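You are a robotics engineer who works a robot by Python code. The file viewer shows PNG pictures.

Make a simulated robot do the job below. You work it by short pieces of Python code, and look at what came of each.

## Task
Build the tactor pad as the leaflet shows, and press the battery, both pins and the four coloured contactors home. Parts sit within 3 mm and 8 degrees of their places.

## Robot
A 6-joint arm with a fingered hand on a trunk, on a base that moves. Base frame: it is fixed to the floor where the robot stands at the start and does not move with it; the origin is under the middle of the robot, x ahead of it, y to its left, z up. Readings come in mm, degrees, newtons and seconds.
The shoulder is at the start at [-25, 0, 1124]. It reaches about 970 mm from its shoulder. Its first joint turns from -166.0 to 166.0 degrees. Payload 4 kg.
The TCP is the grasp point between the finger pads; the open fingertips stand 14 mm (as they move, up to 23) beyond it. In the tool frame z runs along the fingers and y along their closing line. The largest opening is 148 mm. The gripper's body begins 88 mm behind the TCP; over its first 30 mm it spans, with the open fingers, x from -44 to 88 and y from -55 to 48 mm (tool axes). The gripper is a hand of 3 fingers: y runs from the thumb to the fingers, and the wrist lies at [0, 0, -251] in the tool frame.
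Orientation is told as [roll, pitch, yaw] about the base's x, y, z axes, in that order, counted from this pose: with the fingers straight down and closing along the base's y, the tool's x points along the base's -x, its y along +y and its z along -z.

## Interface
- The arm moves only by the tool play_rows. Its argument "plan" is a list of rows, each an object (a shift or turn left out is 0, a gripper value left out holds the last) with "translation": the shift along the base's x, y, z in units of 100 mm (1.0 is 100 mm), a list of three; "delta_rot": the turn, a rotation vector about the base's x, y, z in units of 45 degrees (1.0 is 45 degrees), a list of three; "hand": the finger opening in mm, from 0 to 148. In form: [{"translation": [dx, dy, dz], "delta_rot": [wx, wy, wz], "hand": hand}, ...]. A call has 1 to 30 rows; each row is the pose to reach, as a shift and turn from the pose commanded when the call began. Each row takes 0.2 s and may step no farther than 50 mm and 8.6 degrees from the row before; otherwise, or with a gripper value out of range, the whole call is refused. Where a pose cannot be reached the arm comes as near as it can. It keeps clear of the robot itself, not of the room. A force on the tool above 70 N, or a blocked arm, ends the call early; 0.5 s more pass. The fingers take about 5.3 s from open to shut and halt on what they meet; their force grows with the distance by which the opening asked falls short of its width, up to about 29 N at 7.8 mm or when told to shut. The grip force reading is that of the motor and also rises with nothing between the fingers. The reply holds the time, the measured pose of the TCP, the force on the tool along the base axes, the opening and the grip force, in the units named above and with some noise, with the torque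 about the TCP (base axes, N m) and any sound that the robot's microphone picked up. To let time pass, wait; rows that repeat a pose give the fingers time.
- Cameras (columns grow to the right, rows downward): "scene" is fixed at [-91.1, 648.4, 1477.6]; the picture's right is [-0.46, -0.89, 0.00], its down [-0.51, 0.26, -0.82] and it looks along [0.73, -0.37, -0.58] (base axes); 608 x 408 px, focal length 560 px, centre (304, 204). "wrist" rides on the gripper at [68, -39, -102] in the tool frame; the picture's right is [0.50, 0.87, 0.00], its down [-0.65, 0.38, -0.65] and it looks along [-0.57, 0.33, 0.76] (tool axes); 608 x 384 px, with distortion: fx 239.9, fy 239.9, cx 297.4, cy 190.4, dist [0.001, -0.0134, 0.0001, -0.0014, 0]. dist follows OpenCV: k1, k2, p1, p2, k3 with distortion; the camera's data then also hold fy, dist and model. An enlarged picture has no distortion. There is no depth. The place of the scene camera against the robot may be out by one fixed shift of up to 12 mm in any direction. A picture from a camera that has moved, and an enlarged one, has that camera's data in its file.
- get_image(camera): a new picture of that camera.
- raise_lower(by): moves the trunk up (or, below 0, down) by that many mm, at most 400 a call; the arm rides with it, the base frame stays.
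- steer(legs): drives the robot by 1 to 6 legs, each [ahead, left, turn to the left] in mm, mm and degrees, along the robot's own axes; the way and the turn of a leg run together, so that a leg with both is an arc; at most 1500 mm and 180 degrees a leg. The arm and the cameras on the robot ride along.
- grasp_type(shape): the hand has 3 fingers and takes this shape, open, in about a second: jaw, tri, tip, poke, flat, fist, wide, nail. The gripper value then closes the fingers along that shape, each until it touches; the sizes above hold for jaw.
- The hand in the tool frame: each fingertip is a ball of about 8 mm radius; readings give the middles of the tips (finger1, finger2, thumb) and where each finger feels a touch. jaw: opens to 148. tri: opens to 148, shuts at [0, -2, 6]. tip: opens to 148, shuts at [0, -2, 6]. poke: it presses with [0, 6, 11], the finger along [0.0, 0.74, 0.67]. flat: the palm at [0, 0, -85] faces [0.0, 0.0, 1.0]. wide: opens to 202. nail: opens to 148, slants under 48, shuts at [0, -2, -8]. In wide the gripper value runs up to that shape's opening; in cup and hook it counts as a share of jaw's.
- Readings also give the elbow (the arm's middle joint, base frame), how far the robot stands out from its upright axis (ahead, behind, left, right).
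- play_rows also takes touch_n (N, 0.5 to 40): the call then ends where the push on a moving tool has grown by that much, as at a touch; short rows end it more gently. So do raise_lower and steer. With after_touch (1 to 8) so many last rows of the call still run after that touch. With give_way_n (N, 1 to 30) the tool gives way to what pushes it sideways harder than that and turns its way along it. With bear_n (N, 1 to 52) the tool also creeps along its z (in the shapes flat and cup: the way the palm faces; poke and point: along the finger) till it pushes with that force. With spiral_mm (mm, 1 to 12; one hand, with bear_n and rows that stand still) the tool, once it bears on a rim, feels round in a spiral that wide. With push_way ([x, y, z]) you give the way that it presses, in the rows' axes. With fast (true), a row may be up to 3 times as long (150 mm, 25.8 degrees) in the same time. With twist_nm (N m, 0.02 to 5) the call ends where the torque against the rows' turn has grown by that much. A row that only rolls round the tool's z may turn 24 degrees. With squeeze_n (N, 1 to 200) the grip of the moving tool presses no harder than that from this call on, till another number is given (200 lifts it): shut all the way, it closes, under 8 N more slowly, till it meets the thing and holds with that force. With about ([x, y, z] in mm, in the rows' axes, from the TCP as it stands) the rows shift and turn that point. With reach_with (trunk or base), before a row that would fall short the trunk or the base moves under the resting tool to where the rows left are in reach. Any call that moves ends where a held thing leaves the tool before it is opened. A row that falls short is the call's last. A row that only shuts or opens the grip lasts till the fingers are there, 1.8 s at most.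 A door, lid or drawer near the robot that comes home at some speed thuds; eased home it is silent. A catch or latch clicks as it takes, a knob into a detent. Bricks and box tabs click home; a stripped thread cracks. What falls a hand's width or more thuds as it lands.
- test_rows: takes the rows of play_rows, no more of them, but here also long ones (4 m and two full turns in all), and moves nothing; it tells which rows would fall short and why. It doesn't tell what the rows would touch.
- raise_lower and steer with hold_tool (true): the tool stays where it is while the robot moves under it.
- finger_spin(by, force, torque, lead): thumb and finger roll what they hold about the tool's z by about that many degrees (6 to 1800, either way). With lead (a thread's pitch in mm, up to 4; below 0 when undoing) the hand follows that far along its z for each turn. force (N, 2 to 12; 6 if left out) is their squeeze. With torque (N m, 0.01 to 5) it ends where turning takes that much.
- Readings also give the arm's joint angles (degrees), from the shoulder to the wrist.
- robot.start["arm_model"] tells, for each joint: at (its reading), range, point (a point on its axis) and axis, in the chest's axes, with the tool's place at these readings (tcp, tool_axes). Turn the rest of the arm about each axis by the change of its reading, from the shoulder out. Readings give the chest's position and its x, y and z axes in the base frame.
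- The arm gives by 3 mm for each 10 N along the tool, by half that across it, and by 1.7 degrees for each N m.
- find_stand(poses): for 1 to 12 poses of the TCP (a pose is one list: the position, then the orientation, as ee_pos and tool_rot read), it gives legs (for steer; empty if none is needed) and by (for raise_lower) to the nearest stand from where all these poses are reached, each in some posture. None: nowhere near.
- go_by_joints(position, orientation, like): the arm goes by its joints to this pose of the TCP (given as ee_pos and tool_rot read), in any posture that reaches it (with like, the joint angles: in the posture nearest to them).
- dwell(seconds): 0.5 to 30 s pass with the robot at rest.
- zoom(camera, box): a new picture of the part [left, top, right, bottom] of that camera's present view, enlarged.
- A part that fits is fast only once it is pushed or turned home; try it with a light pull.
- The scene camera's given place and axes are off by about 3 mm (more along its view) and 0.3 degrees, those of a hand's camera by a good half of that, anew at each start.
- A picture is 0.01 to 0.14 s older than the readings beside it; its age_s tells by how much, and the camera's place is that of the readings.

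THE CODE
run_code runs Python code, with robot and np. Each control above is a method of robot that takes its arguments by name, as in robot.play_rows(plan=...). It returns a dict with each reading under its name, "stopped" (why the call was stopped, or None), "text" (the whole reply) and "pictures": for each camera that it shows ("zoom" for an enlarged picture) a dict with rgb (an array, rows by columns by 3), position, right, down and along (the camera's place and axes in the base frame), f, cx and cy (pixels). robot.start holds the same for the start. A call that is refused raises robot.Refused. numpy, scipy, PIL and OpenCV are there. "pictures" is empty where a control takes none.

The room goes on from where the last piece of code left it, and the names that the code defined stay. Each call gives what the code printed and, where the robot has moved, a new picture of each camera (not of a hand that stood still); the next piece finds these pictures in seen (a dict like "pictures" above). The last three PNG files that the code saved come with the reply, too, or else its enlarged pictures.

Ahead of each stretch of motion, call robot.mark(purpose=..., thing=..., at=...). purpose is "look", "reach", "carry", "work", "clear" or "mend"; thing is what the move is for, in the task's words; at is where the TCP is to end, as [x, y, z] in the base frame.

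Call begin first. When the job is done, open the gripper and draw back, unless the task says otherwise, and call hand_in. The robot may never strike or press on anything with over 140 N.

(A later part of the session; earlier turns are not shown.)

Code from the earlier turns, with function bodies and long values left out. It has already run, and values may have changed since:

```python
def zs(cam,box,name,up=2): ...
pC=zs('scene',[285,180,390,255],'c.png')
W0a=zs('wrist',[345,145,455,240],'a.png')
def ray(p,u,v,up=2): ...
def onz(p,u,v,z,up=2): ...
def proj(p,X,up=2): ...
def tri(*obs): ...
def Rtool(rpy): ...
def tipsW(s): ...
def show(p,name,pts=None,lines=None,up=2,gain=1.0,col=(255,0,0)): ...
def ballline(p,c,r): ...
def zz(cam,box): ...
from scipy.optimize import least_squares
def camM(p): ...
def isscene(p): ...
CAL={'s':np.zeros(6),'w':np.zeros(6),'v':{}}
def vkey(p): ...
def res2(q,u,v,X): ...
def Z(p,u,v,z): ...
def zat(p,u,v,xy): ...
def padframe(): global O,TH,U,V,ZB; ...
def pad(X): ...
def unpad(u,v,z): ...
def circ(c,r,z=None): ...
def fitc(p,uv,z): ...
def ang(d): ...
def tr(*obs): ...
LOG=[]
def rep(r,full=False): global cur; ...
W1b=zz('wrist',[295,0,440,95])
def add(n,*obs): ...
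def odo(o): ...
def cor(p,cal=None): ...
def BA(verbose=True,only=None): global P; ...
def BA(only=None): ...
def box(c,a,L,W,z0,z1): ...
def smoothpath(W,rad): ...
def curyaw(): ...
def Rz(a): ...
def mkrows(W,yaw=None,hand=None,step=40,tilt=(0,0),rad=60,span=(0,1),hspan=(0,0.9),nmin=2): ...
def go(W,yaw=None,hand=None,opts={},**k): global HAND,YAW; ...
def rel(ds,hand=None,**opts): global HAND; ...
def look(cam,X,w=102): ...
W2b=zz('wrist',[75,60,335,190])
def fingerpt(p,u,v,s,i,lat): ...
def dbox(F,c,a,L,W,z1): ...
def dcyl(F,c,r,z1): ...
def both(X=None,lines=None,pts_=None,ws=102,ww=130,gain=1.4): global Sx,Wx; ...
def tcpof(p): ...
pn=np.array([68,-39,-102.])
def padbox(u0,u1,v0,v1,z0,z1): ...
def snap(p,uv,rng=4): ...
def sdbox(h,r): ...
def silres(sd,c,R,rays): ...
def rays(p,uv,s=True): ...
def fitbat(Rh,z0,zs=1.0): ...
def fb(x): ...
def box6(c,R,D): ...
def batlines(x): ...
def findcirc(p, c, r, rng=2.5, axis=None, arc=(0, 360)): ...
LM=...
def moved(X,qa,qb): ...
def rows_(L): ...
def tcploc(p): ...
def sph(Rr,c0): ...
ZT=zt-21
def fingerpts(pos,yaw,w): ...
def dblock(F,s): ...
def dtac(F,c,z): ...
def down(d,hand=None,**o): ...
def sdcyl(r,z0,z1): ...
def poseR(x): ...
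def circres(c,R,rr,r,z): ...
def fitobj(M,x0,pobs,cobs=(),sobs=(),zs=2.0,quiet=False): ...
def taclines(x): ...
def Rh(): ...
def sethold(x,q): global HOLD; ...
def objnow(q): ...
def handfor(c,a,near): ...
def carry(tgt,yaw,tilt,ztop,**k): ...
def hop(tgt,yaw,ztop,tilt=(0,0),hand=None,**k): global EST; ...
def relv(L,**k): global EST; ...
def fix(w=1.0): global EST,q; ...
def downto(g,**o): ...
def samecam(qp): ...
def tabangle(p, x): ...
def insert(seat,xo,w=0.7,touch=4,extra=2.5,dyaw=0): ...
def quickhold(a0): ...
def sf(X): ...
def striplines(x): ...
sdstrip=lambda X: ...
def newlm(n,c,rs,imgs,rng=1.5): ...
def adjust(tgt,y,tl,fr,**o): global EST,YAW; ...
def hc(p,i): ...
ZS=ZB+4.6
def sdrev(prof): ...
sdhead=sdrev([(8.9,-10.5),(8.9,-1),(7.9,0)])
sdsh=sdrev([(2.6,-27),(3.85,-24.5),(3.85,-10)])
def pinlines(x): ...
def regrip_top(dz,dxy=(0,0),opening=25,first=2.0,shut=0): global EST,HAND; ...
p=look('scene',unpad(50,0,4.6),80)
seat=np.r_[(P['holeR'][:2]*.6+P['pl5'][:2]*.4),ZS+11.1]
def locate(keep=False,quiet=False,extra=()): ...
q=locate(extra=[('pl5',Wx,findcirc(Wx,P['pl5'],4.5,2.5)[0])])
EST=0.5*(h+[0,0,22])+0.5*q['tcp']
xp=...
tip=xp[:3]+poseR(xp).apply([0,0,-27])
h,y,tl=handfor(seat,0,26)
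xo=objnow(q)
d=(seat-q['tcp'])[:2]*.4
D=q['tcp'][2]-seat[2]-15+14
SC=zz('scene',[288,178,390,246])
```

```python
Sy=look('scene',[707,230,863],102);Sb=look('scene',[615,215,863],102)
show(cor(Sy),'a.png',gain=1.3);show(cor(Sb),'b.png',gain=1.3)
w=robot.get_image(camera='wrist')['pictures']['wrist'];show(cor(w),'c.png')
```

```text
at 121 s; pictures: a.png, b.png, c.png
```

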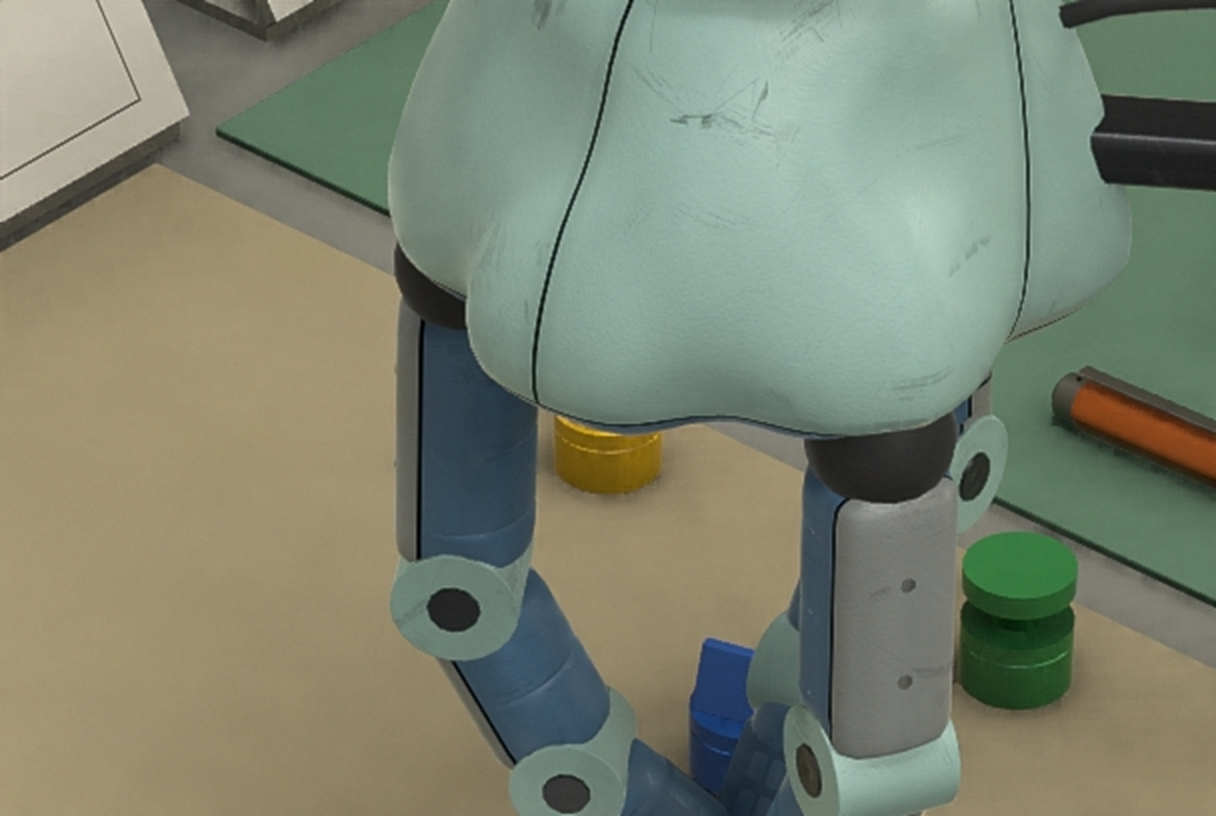

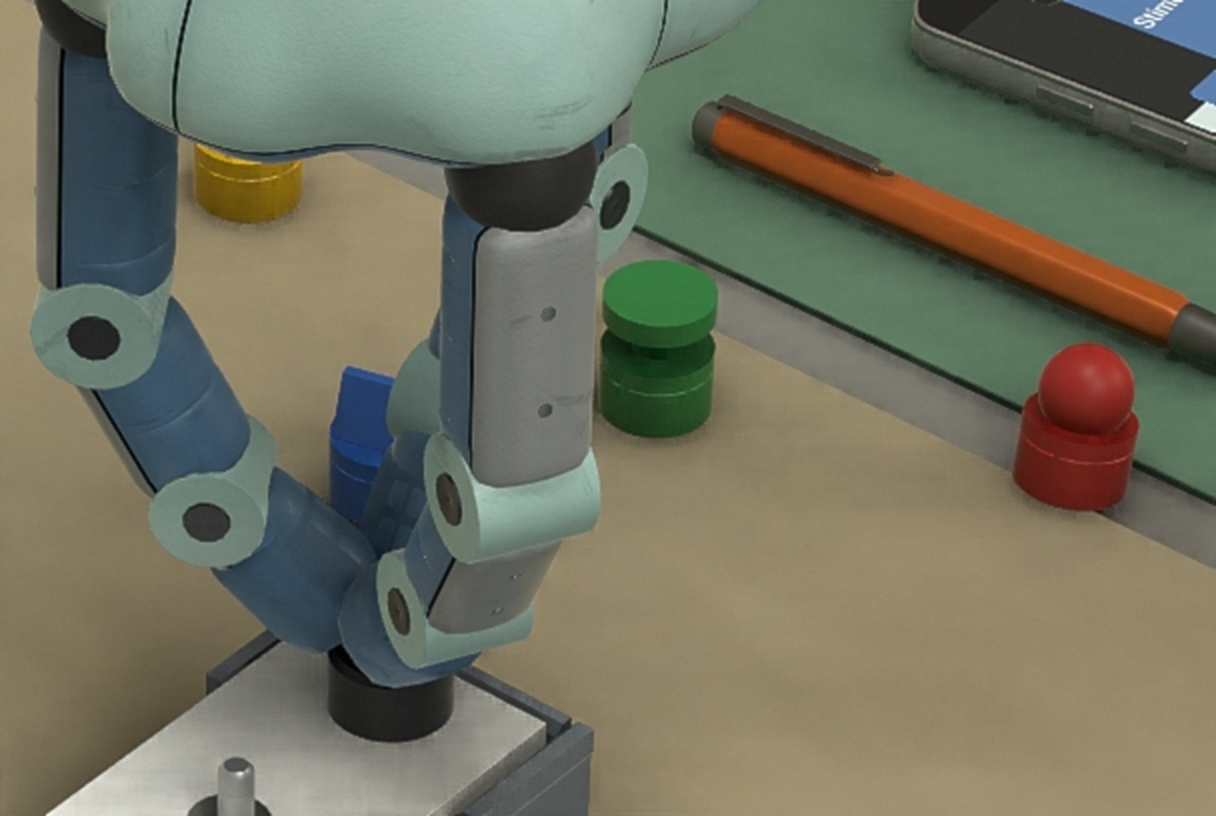

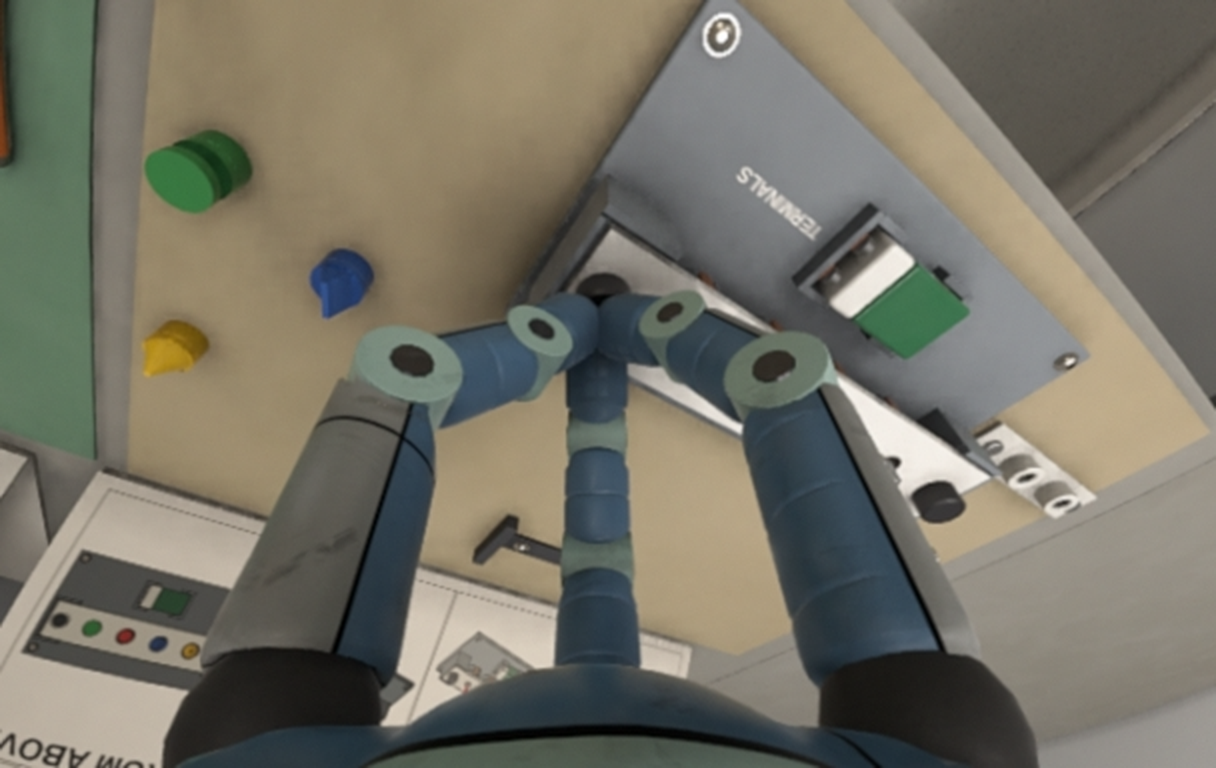

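```python
q=locate();print(EST)
Wy=look('wrist',[707,230,864],102);Wb=look('wrist',[624,249,864],102);Wg=look('wrist',[625,200,864],102)
show(cor(Wy),'a.png',gain=1.3);show(cor(Wb),'b.png',gain=1.5);show(cor(Wg),'c.png',gain=1.5)
```

```text
locate [('scFL', 0.09), ('scFR', 0.13), ('gtop', 0.06)]
n 3 tcp [542.62 294.96 913.53] ee [542.3, 295.2, 913.1]
[542.61 294.96 913.54]
at 121 s; pictures: a.png, b.png, c.png
```

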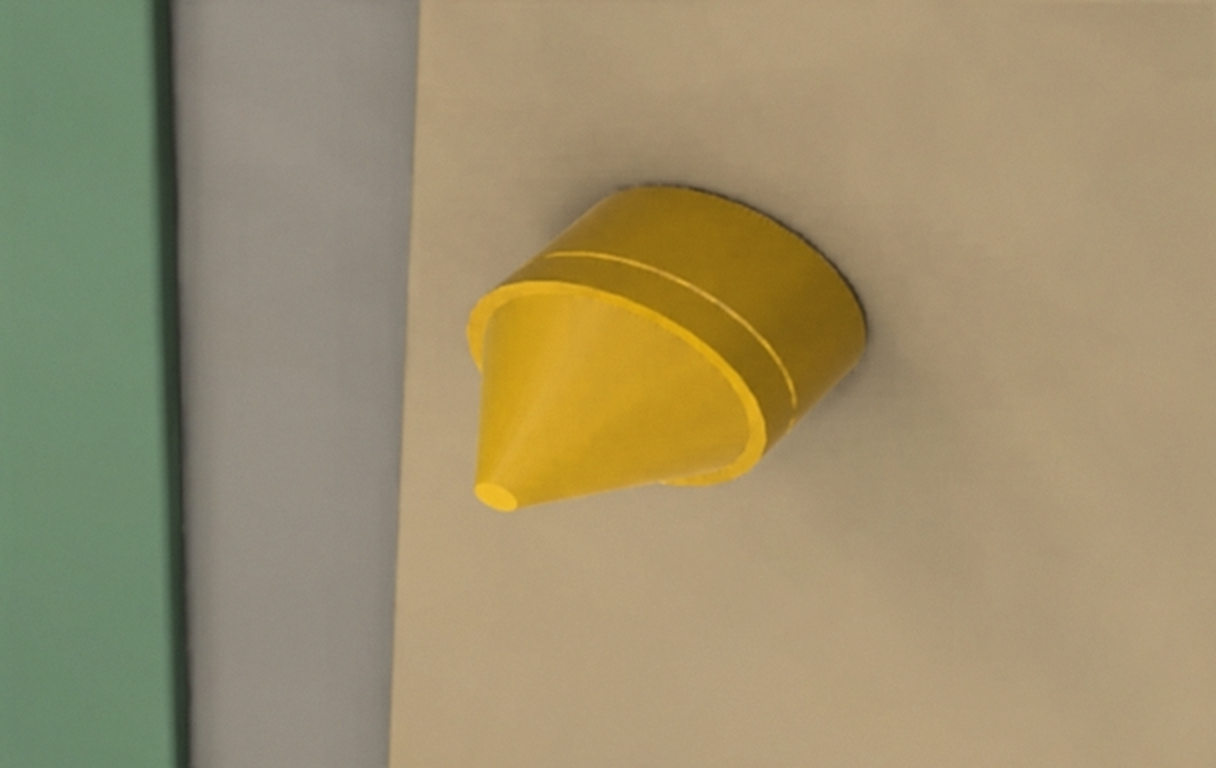

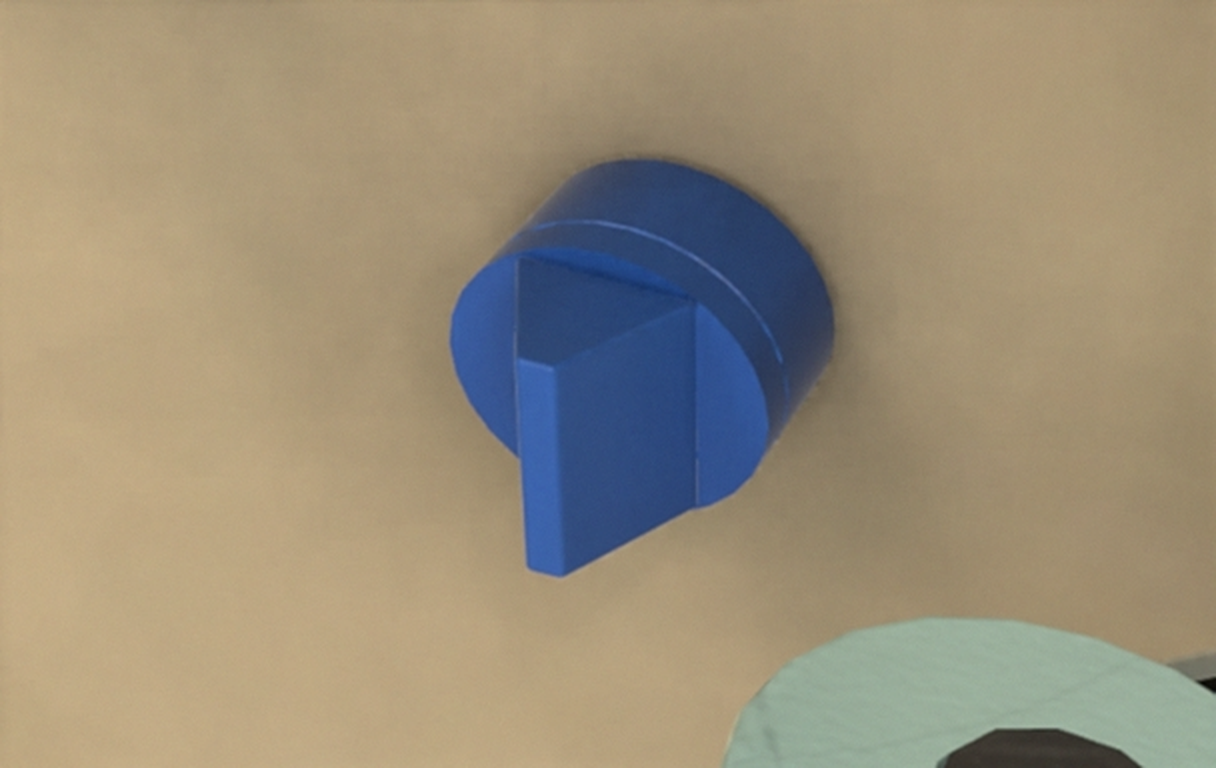

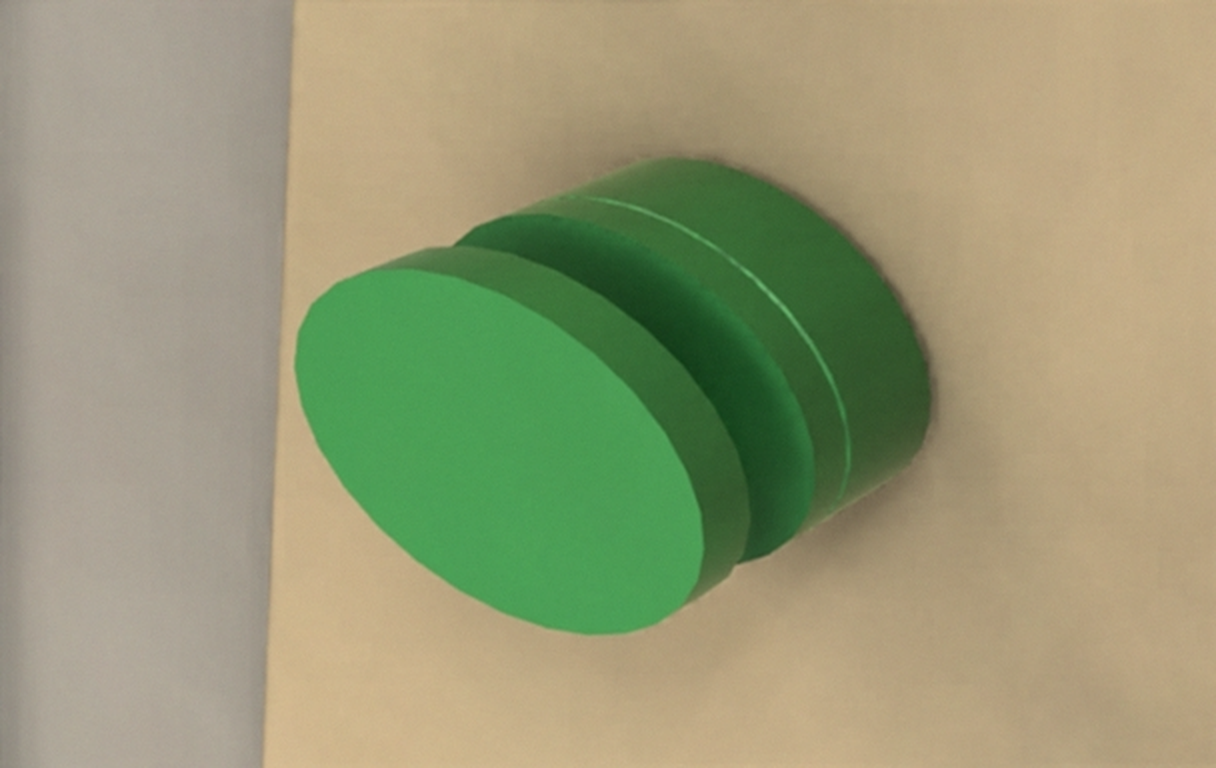

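```python
def fitrev(c0,circs,pts_):
    # circs: list of (p,uvs,name); pts_: (p,uv,name)
    names=sorted({n for *_,n in circs}|{n for *_,n in pts_})
    z0=dict(bot=0,line=8,sh=12,top=22,disc=21,discb=17)
    rr=[(rays(p,uv,s=(n!='line')),n) for p,uv,n in circs]
    def un(x): return np.r_[x[:2],ZT],{n:(x[2+2*i],x[3+2*i] if n!='bot' else 0) for i,n in enumerate(names)}
    def f(x):
        c,D=un(x)
        return np.concatenate([circres(c,np.eye(3),r_,*D[n]) for r_,n in rr]+[res2(cor(p),*uv,c+[0,0,D[n][1]]) for p,uv,n in pts_]+[(x-x0)*.005])
    x0=np.r_[c0,np.ravel([[8.9,z0[n]] for n in names])];s=least_squares(f,x0);c,D=un(s.x);print(c,{k:np.round(v,2) for k,v in D.items()},np.abs(s.fun).max());return c
cY=fitrev([707,230],[(Wy,[(640,187),(690,190),(760,214),(820,257),(856,305),(865,335)],'bot'),(Wy,[(590,253),(660,272),(730,315),(780,365),(795,400)],'line'),(Wy,[(469,330),(490,293),(550,280),(640,303),(710,347),(760,410),(755,464),(700,485)],'sh'),(Sy,[(565,477),(590,490),(620,491),(648,478)],'bot')],[(Wy,(496,496),'top')])
cG=fitrev([625,200],[(Wg,[(690,159),(760,180),(840,233),(900,308),(930,390)],'bot'),(Wg,[(610,201),(700,240),(780,302),(830,378),(848,450)],'line'),(Wg,[(297,360),(330,290),(410,269),(520,304),(640,400),(700,520),(680,608),(600,634),(480,593),(360,500)],'disc'),(Wg,[(560,215),(650,252),(740,329),(800,420),(810,500)],'sh'),(Sb,[(610,419),(635,432),(665,435),(695,425)],'bot'),(Sb,[(604,291),(625,268),(660,261),(700,270),(717,292)],'disc')],[])
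cB=fitrev([624,249],[(Wb,[(620,161),(680,165),(760,205),(815,268),(833,325)],'bot'),(Wb,[(590,221),(660,238),(725,282),(775,345)],'line'),(Wb,[(490,263),(460,298),(451,340),(470,400),(500,440),(730,495),(757,465),(767,420),(740,350),(560,247)],'sh'),(pC,[(317,465),(338,486),(368,493),(400,486),(420,465)],'bot')],[])
for zt in (873,874,875,876):
    c4=np.array([Z(Wb,u,v,zt) for u,v in [(519,358),(555,367),(564,576),(528,568)]]);print(zt,c4.mean(0),ang(c4[2]+c4[3]-c4[0]-c4[1]),np.linalg.norm(c4[2]-c4[1]),np.linalg.norm(c4[0]-c4[1]))
for zt in (864,865):
    c4=np.array([Z(Wb,u,v,zt) for u,v in [(518,258),(694,303),(698,508)]]);print(zt,(c4[0]+c4[2])/2,ang(c4[2]-c4[1]),np.linalg.norm(c4[2]-c4[1]),np.linalg.norm(c4[0]-c4[1]))
print(np.linalg.norm(Z(Wy,477,487,876)-Z(Wy,516,505,876)))
```

```text
[706.02 230.23 853.01] {'bot': array([9.2, 0. ]), 'line': array([9.42, 8.79]), 'sh': array([ 8.97, 11.53]), 'top': array([ 8.9 , 23.42])} 0.31061952703531187
[624.16 200.56 853.01] {'bot': array([8.97, 0.  ]), 'disc': array([ 8.94, 21.62]), 'line': array([8.9 , 8.46]), 'sh': array([ 9.44, 12.85])} 0.5570458837168021
[623.38 249.09 853.01] {'bot': array([8.96, 0.  ]), 'line': array([9.29, 8.81]), 'sh': array([ 8.99, 11.6 ])} 0.26389171909211206
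873 [624.5  249.23 873.  ] 37.6 14.706952028280314 1.9038466242979089
874 [623.61 249.09 874.  ] 37.6 14.603327209413264 1.8904321682492076
875 [622.73 248.95 875.  ] 37.6 14.499702390546306 1.8770177122005771
876 [621.84 248.81 876.  ] 37.6 14.396077571679255 1.863603256151827
864 [624.01 249.21 864.  ] 38.4 14.761278524895447 9.733745628420516
865 [623.18 249.08 865.  ] 38.4 14.663473132200687 9.669251701829168
2.2637833819617135
at 121 s; pictures: none, as the robot has not moved
```

```python
skip=('joint angles','elbow','trunk','robot x','stands out','chest','shape')
for r in LOG[-18:]: print(' | '.join(l for l in r['text'].split('\n') if not l.startswith(skip)));print()
Ss=look('scene',pad(np.array(O)) if False else O+[0,0,10],140)
show(cor(Ss),'a.png',lines=[circ(np.r_[P['ring%d'%i][:2],896.4],1.75) for i in range(4)])
```

```text
time: 87.8 | ee_pos: [487.6, 390.6, 889.3] | tool_rot: [1.2, -2.9, -8.2] | force: [0.4, -0.4, 1.0] | ft_torque: [-0.02, 0.0, -0.01] | grip_width: 48.7 | finger_force: 6.4 | fingertips: [[22.9, 9.7, 4.7], [-32.4, 17.9, 5.6], [0.0, -28.6, 5.1]] | touch: [[17.3, 13.2, 4.2], [-27.4, 15.1, 5.9], [-4.4, -25.4, 5.0]] | joints allow a turn about the tool's z of: [190.0, -150.0] | stopped in row 5: the force on the tool changed by as much as was asked; the commanded pose now lies on the row's line, as far along as the tool got

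time: 89.5 | ee_pos: [490.1, 391.7, 889.1] | tool_rot: [0.9, -2.9, -8.3] | force: [1.0, 2.4, 1.5] | ft_torque: [-0.06, -0.01, 0.1] | grip_width: 60.7 | finger_force: 0.0 | fingertips: [[33.8, 18.6, 6.2], [-33.8, 20.5, 5.6], [0.5, -39.0, 6.6]] | touch: [-, -, [4.2, -43.4, 10.8]] | joints allow a turn about the tool's z of: [190.0, -150.0]

time: 92.4 | ee_pos: [412.9, 547.7, 903.9] | tool_rot: [0.2, 0.3, -19.6] | force: [0.1, -0.1, 0.7] | ft_torque: [0.01, 0.02, -0.02] | grip_width: 31.7 | finger_force: 0.0 | fingertips: [[20.0, 11.5, 6.2], [-20.6, 10.7, 6.1], [-0.2, -23.2, 6.1]] | joints allow a turn about the tool's z of: [170.0, -170.0]

time: 93.4 | ee_pos: [412.7, 547.6, 886.9] | tool_rot: [0.2, 0.3, -19.6] | force: [0.1, 0.0, 0.9] | ft_torque: [-0.01, -0.03, 0.03] | grip_width: 31.7 | finger_force: 0.1 | fingertips: [[20.0, 11.5, 6.2], [-20.6, 10.7, 6.1], [-0.2, -23.2, 6.1]] | joints allow a turn about the tool's z of: [170.0, -170.0]

time: 94.3 | ee_pos: [411.4, 549.5, 884.8] | tool_rot: [0.2, 0.3, -19.6] | force: [-0.6, -0.9, -0.3] | ft_torque: [-0.01, -0.04, 0.0] | grip_width: 16.9 | finger_force: 17.9 | fingertips: [[11.8, 6.6, 4.0], [-11.8, 7.2, 5.3], [0.1, -13.8, 5.8]] | touch: [[8.2, 4.4, 3.7], [-8.0, 3.8, 4.9], [0.4, -9.1, 4.8]] | joints allow a turn about the tool's z of: [170.0, -170.0]

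time: 97.0 | ee_pos: [474.2, 459.8, 921.6] | tool_rot: [-0.3, -0.5, -10.5] | force: [-0.7, -0.5, 0.3] | ft_torque: [-0.02, -0.02, -0.01] | grip_width: 16.7 | finger_force: 18.2 | fingertips: [[11.8, 6.6, 4.0], [-11.8, 7.2, 5.3], [0.7, -13.2, 5.4]] | touch: [[7.5, 4.0, 4.1], [-8.3, 5.0, 4.5], [0.0, -8.2, 5.3]] | joints allow a turn about the tool's z of: [190.0, -150.0]

time: 97.9 | ee_pos: [475.6, 459.4, 915.0] | tool_rot: [3.3, 0.3, -10.6] | force: [-0.1, 0.4, -0.1] | ft_torque: [0.0, 0.05, 0.01] | grip_width: 16.7 | finger_force: 18.3 | fingertips: [[11.8, 6.6, 4.0], [-11.8, 7.2, 5.3], [0.7, -13.2, 5.4]] | touch: [[7.6, 3.9, 3.6], [-8.0, 4.6, 4.8], [0.7, -7.5, 5.2]] | joints allow a turn about the tool's z of: [190.0, -150.0]

time: 99.8 | ee_pos: [474.4, 457.1, 907.2] | tool_rot: [3.3, 0.3, -10.6] | force: [-0.4, 0.4, -2.9] | ft_torque: [0.01, -0.02, 0.01] | grip_width: 16.7 | finger_force: 17.3 | fingertips: [[13.0, 6.4, 3.7], [-11.3, 7.5, 5.5], [-0.6, -13.9, 4.6]] | touch: [[7.7, 3.7, 3.3], [-6.5, 3.9, 5.0], [0.1, -8.3, 5.3]] | joints allow a turn about the tool's z of: [190.0, -150.0] | stopped in row 7: the force on the tool changed by as much as was asked; the commanded pose now lies on the row's line, as far along as the tool got

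time: 101.0 | ee_pos: [473.6, 458.0, 903.4] | tool_rot: [3.5, 0.3, -10.6] | force: [-0.2, 0.3, 6.4] | ft_torque: [0.0, 0.0, -0.02] | grip_width: 16.7 | finger_force: 18.2 | fingertips: [[13.0, 6.4, 3.7], [-11.6, 7.1, 5.4], [0.2, -12.9, 5.5]] | touch: [[7.9, 3.7, 3.9], [-7.4, 5.5, 3.6], [0.4, -8.3, 5.3]] | joints allow a turn about the tool's z of: [190.0, -150.0]

time: 102.6 | ee_pos: [474.4, 458.7, 923.1] | tool_rot: [0.1, 0.0, -10.6] | force: [1.0, 0.0, 0.8] | ft_torque: [0.0, 0.02, -0.01] | grip_width: 0.1 | finger_force: 1.2 | fingertips: [[8.2, 4.7, 7.3], [-7.1, 4.2, 7.4], [0.2, -7.8, 6.1]] | joints allow a turn about the tool's z of: [190.0, -150.0]

time: 105.1 | ee_pos: [474.3, 461.1, 913.4] | tool_rot: [0.0, -0.2, -10.4] | force: [1.5, 2.1, 3.8] | ft_torque: [0.03, -0.05, 0.0] | grip_width: 0.1 | finger_force: 18.1 | fingertips: [[6.4, 3.9, 6.3], [-5.5, 3.6, 6.1], [-0.4, -4.8, 5.6]] | joints allow a turn about the tool's z of: [190.0, -150.0] | heard: snap | stopped in row 10: the force on the tool changed by as much as was asked; the commanded pose now lies on the row's line, as far along as the tool got

time: 107.1 | ee_pos: [425.2, 513.3, 902.9] | tool_rot: [0.1, 0.1, 2.2] | force: [-0.3, -0.3, 0.3] | ft_torque: [0.0, 0.0, 0.03] | grip_width: 29.7 | finger_force: 0.1 | fingertips: [[19.6, 10.9, 5.8], [-19.9, 10.9, 6.3], [-0.3, -23.1, 5.9]] | joints allow a turn about the tool's z of: [190.0, -150.0]

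time: 108.3 | ee_pos: [427.7, 510.5, 885.3] | tool_rot: [0.0, 0.1, 2.1] | force: [0.6, -0.2, 0.1] | ft_torque: [0.01, -0.01, 0.01] | grip_width: 29.7 | finger_force: 0.1 | fingertips: [[19.6, 10.9, 5.8], [-19.9, 10.9, 6.3], [-0.3, -23.1, 5.9]] | joints allow a turn about the tool's z of: [190.0, -150.0]

time: 109.5 | ee_pos: [427.6, 510.5, 885.3] | tool_rot: [0.0, 0.1, 2.1] | force: [-0.6, -0.1, 0.3] | mean force: [0.19, 0.07, 0.12] | ft_torque: [0.02, -0.03, 0.03] | grip_width: 21.2 | finger_force: 17.7 | fingertips: [[11.4, 7.7, 2.6], [-12.2, 5.9, 3.2], [-0.2, -14.1, 4.0]] | touch: [[8.0, 3.8, 3.9], [-6.8, 4.4, 4.0], [0.2, -8.7, 3.1]] | joints allow a turn about the tool's z of: [190.0, -150.0]

time: 113.8 | ee_pos: [538.5, 294.8, 921.8] | tool_rot: [-0.1, 0.1, 25.8] | force: [0.4, 0.5, 0.1] | ft_torque: [-0.03, -0.04, -0.03] | grip_width: 21.6 | finger_force: 18.3 | fingertips: [[11.4, 7.7, 2.6], [-11.4, 6.8, 3.5], [-0.2, -14.1, 4.0]] | touch: [[7.7, 3.6, 2.9], [-7.3, 2.6, 2.3], [-1.0, -9.3, 3.9]] | joints allow a turn about the tool's z of: [250.0, -90.0]

time: 115.7 | ee_pos: [538.9, 296.0, 903.6] | tool_rot: [-0.2, 0.1, 25.8] | force: [0.5, -1.8, 5.6] | ft_torque: [-0.06, 0.02, 0.02] | grip_width: 21.8 | finger_force: 18.0 | fingertips: [[12.5, 6.2, 3.2], [-10.8, 6.0, 3.6], [-0.2, -14.1, 4.0]] | touch: [[8.3, 3.9, 3.1], [-7.3, 3.8, 2.2], [-1.1, -8.5, 4.0]] | joints allow a turn about the tool's z of: [250.0, -90.0]

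time: 118.3 | ee_pos: [541.1, 295.3, 921.3] | tool_rot: [-0.1, 0.1, 25.8] | force: [-0.6, -0.4, 0.1] | ft_torque: [0.0, 0.0, -0.02] | grip_width: 0.1 | finger_force: 2.9 | fingertips: [[6.1, 4.2, 7.1], [-6.3, 4.1, 6.3], [0.4, -8.6, 6.9]] | joints allow a turn about the tool's z of: [250.0, -90.0]

time: 120.6 | ee_pos: [542.3, 295.2, 913.1] | tool_rot: [0.1, -0.2, 25.9] | force: [-0.1, 1.1, 3.6] | ft_torque: [0.01, 0.02, 0.0] | grip_width: 0.1 | finger_force: 3.4 | fingertips: [[5.8, 3.9, 6.1], [-7.9, 2.9, 7.1], [0.4, -8.6, 6.9]] | joints allow a turn about the tool's z of: [250.0, -90.0] | heard: snap | stopped in row 9: the force on the tool changed by as much as was asked; the commanded pose now lies on the row's line, as far along as the tool got

at 121 s; pictures: a.png
```

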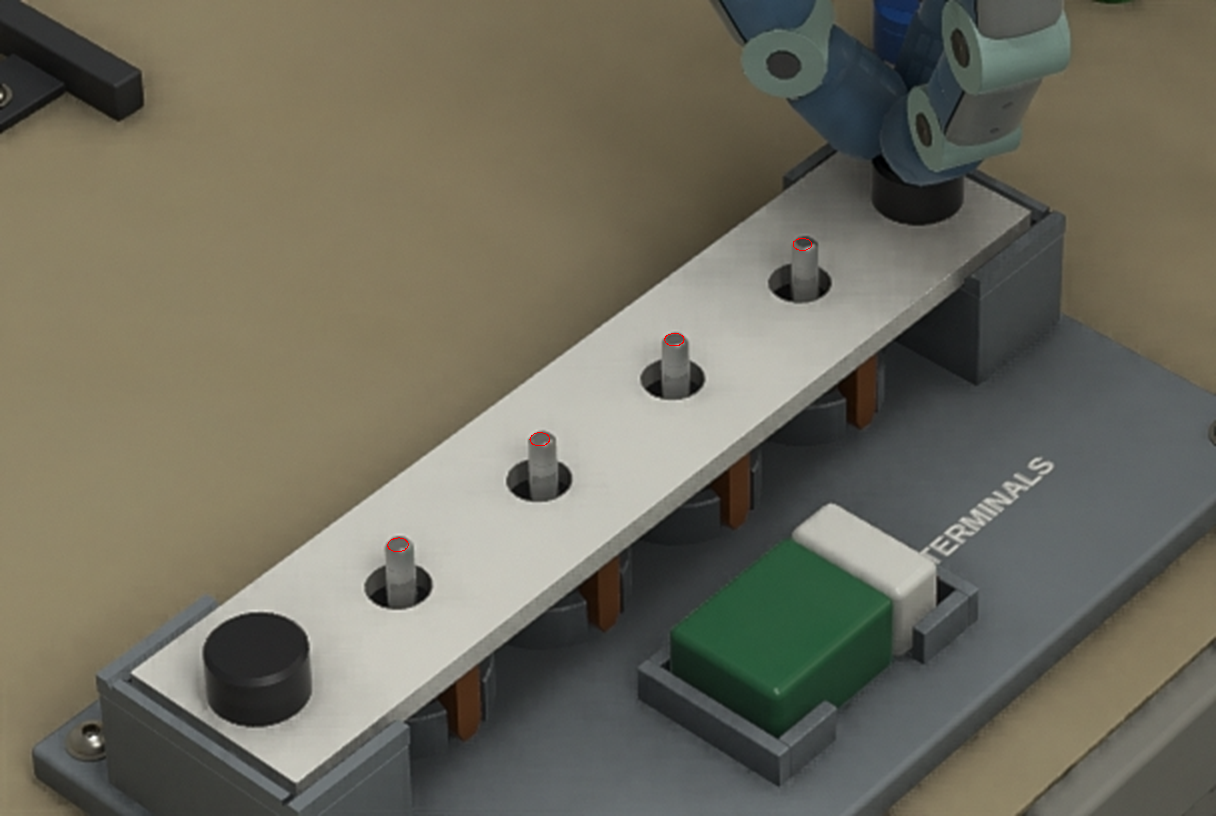

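```python
for i in range(4):
    c=np.r_[P['ring%d'%i][:2],896.4];p=look('scene',c,102);uv,fr,sc=findcirc(p,c,1.75,1.0);P['tip%d'%i]=Z(p,*uv,896.4);print(i,P['tip%d'%i],P['tip%d'%i]-c,fr)
gY=np.r_[cY[:2],869.3]
robot.mark(purpose='reach',thing='yellow contactor',at=[float(v) for v in gY])
EST=EST-[0.2,0.4,1]
hop(gY+[0,0,22],45,930,hand=32,hspan=(0.1,0.6));fix(0.6)
both(cY+[0,0,12],lines=[circ(cY,9),circ(cY+[0,0,11.5],9),circ(cY+[0,0,23.4],1.1)],ww=170)
```

```text
0 [487.7  425.18 896.4 ] [ 0.66 -0.3   0.  ] 0.8055555555555556
1 [501.19 391.63 896.4 ] [ 0.58 -0.57  0.  ] 0.7638888888888888
2 [514.39 358.79 896.4 ] [ 0.36 -0.2   0.  ] 0.9583333333333334
3 [528.24 324.93 896.4 ] [ 0.66 -0.8   0.  ] 0.9583333333333334
10 rows; err [-1.01 -1.97 -1.56]
time: 123.1 | ee_pos: [704.9, 228.9, 890.3] | tool_rot: [0.0, 0.1, 45.1] | force: [-0.1, -0.9, 0.6] | ft_torque: [-0.01, -0.02, -0.02] | grip_width: 33.9 | finger_force: 0.0 | fingertips: [[20.5, 12.2, 5.6], [-20.9, 11.5, 5.9], [-0.2, -23.9, 5.7]] | joints allow a turn about the tool's z of: [280.0, -50.0]
locate [('pl1', 0.05), ('pl2', 0.02), ('pl3', 0.06), ('pl4', 0.07)]
n 4 tcp [706.51 230.   889.92] ee [704.9, 228.9, 890.3]
actual-commanded [ 0.5  -0.23 -1.38]
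at 123 s; pictures: scene, wrist, a.png, b.png
```

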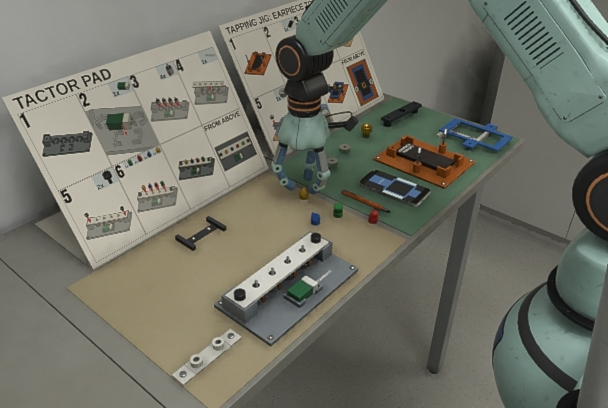

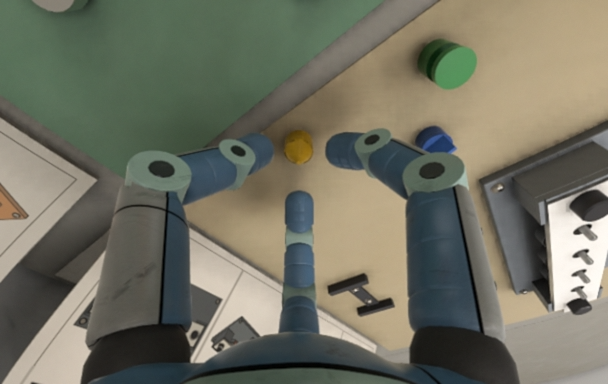

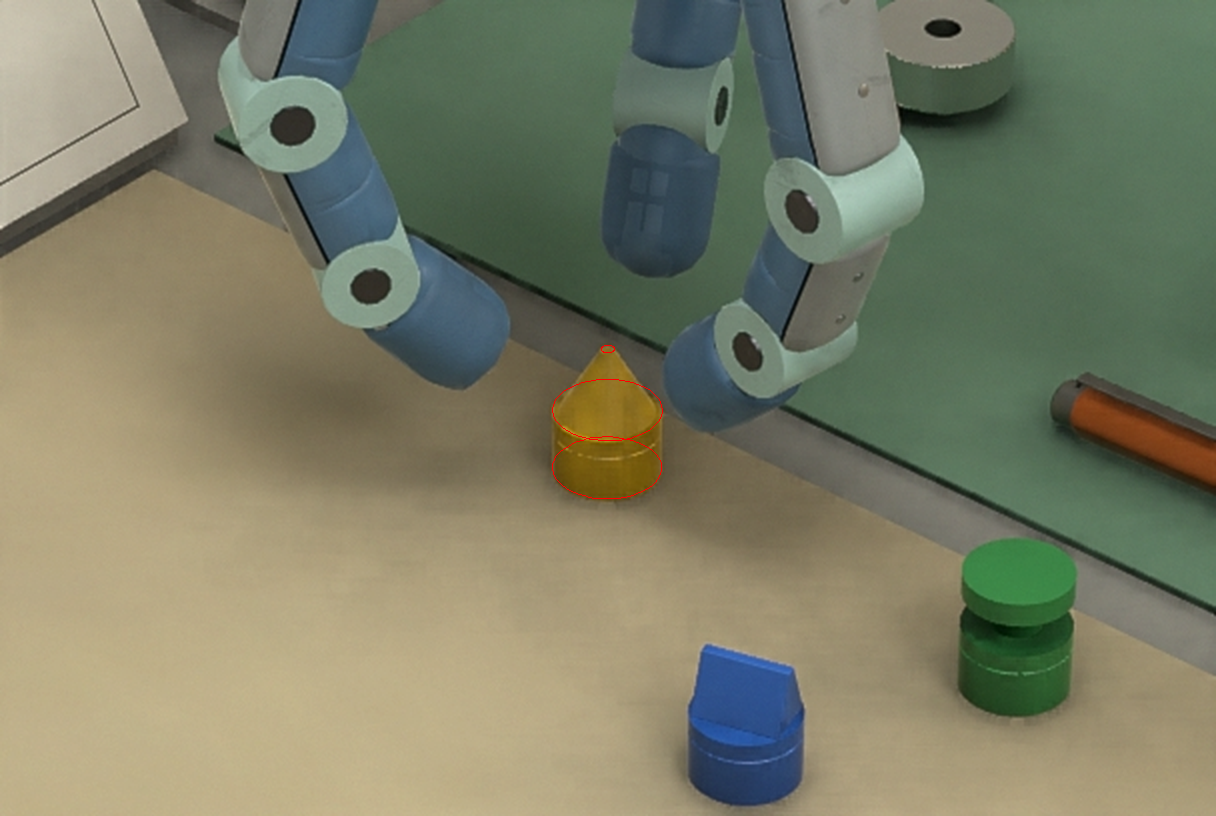

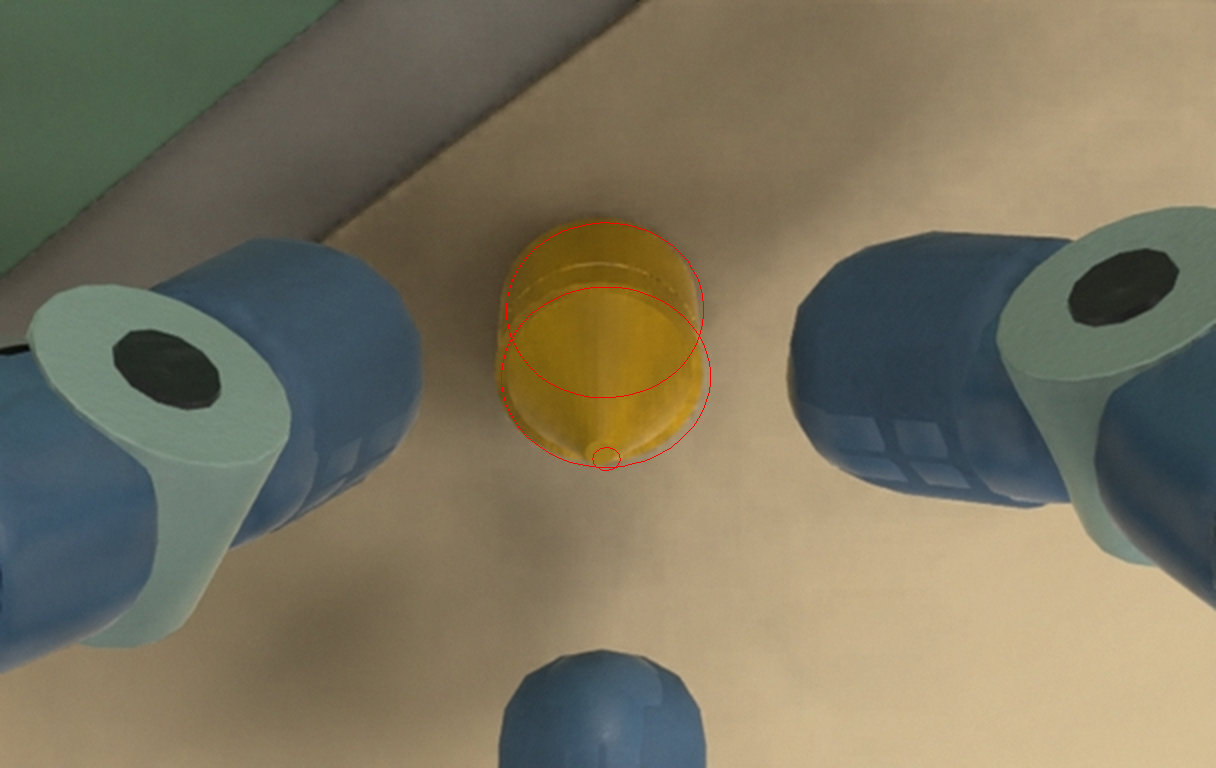

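```python
downto(np.r_[EST[:2]+[0,0.1],869.2],touch_n=2.5);fix(0.5)
both(cY+[0,0,12],ww=170)
```

```text
time: 124.4 | ee_pos: [704.0, 230.4, 870.5] | tool_rot: [0.1, 0.1, 45.0] | force: [-0.4, 0.1, -0.4] | ft_torque: [-0.05, -0.02, 0.01] | grip_width: 33.9 | finger_force: 0.1 | fingertips: [[20.5, 12.2, 5.6], [-20.9, 11.5, 5.9], [-0.2, -23.9, 5.7]] | joints allow a turn about the tool's z of: [280.0, -50.0]
locate [('gtop', 0.02)]
n 1 tcp [704.96 229.93 870.46] ee [704.0, 230.4, 870.5]
actual-commanded [-1.35 -0.26  1.26]
at 124 s; pictures: scene, wrist, a.png, b.png
```

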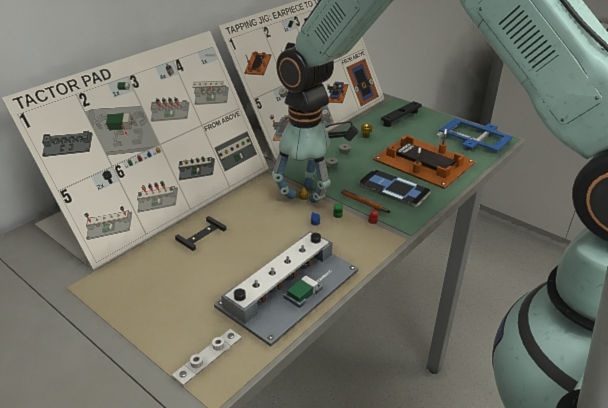

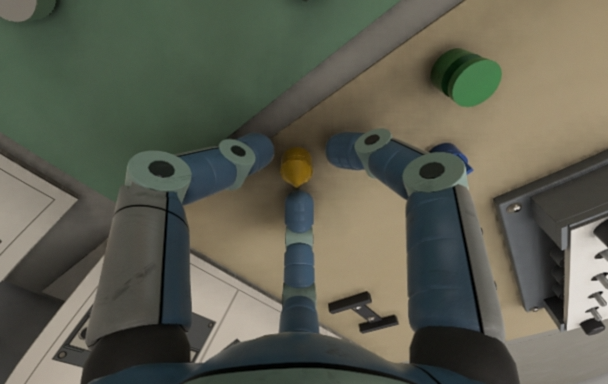

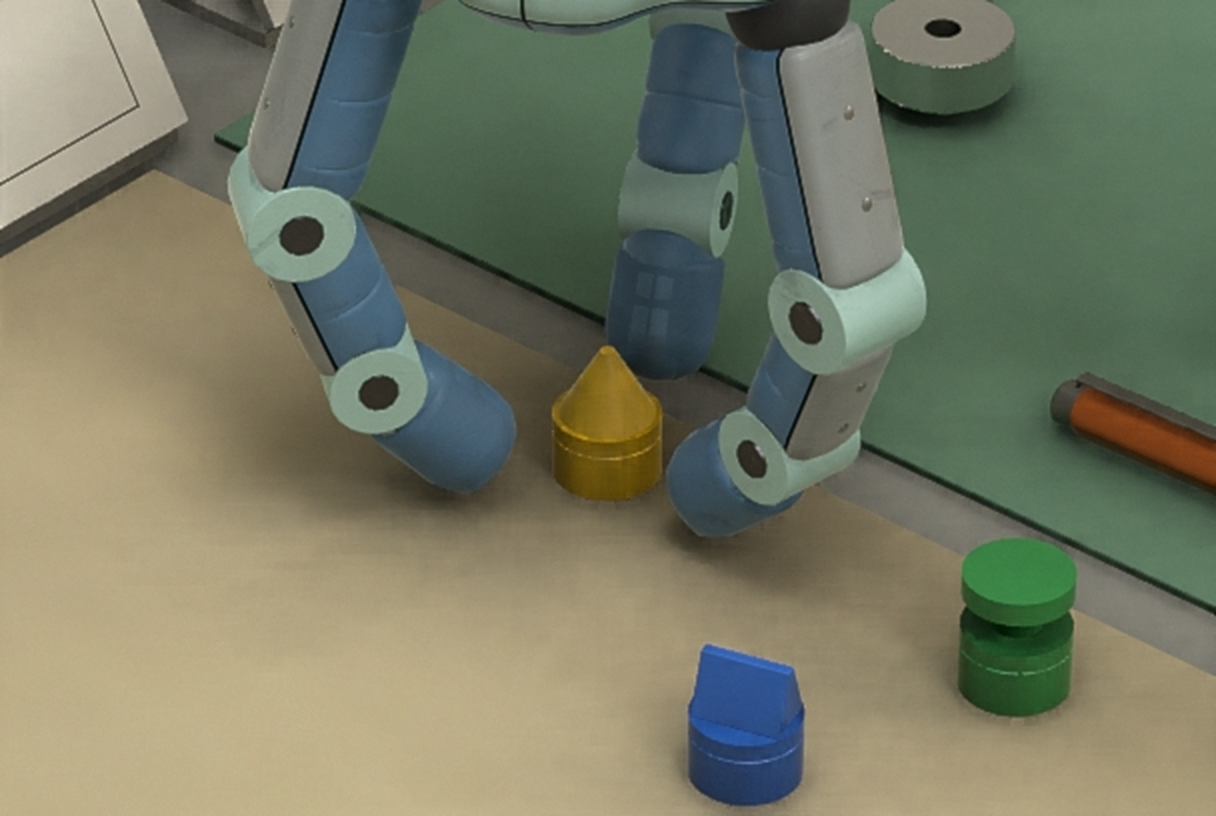

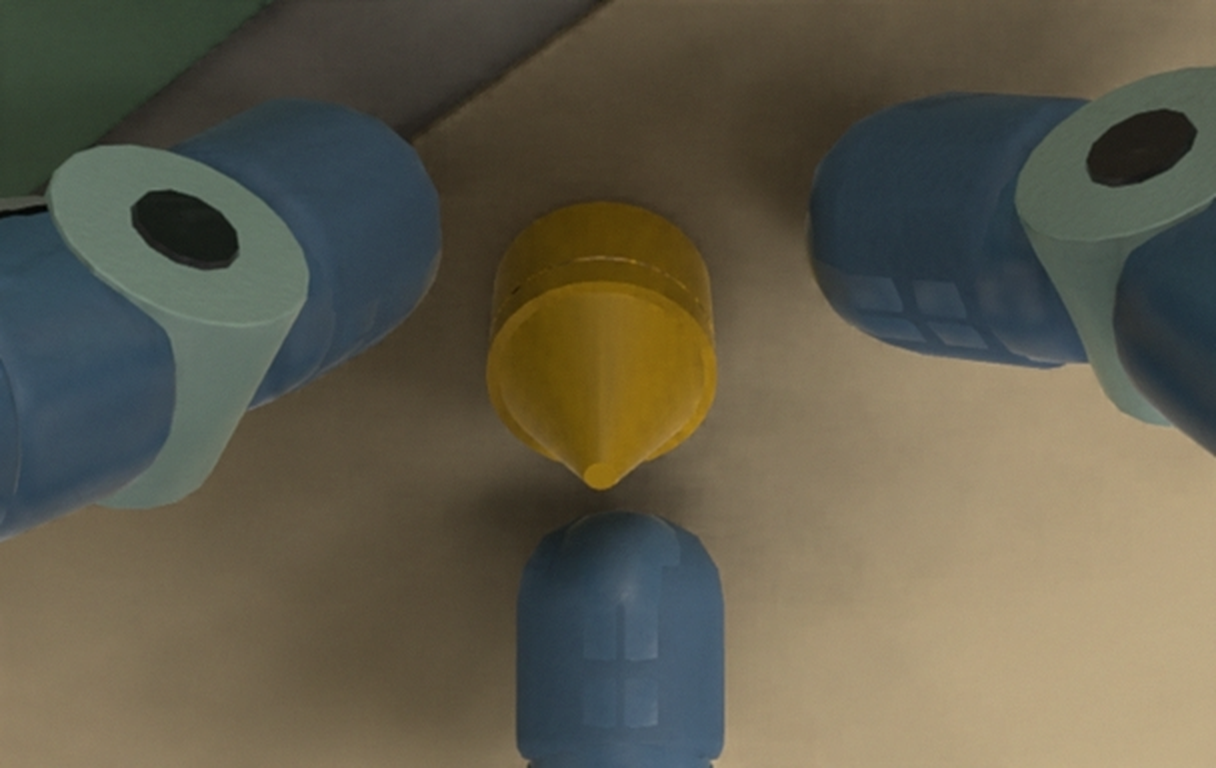

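```python
r=relv([[1.0,-.2,-1.4],[1.2,-.3,-2.6]],hand=28,touch_n=2)
r=rel([[0,0,0]],hand=8,squeeze_n=20);fix(1.0)
both(cY+[0,0,12],ww=130)
```

```text
time: 125.3 | ee_pos: [705.0, 228.8, 868.1] | tool_rot: [0.0, 0.1, 45.0] | force: [-0.6, -0.3, -0.4] | ft_torque: [-0.01, 0.01, 0.02] | grip_width: 28.1 | finger_force: 0.1 | fingertips: [[17.4, 9.8, 4.2], [-17.6, 9.9, 4.8], [-0.4, -21.5, 6.3]] | joints allow a turn about the tool's z of: [280.0, -50.0]
time: 126.0 | ee_pos: [705.0, 228.8, 868.0] | tool_rot: [0.0, 0.1, 45.0] | force: [0.1, -0.2, 0.6] | mean force: [0.16, 0.17, 0.24] | ft_torque: [0.0, 0.01, -0.01] | grip_width: 20.6 | finger_force: 19.8 | fingertips: [[12.4, 6.3, 3.1], [-11.7, 7.1, 3.0], [-0.1, -13.8, 4.3]] | touch: [[7.7, 3.9, 4.0], [-7.0, 4.2, 4.3], [-0.3, -9.1, 4.7]] | joints allow a turn about the tool's z of: [280.0, -50.0]
locate [('gtop', 0.02)]
n 1 tcp [705.34 229.88 867.94] ee [705.0, 228.8, 868.0]
actual-commanded [-1.5   0.12  0.7 ]
at 126 s; pictures: scene, wrist, a.png, b.png
```

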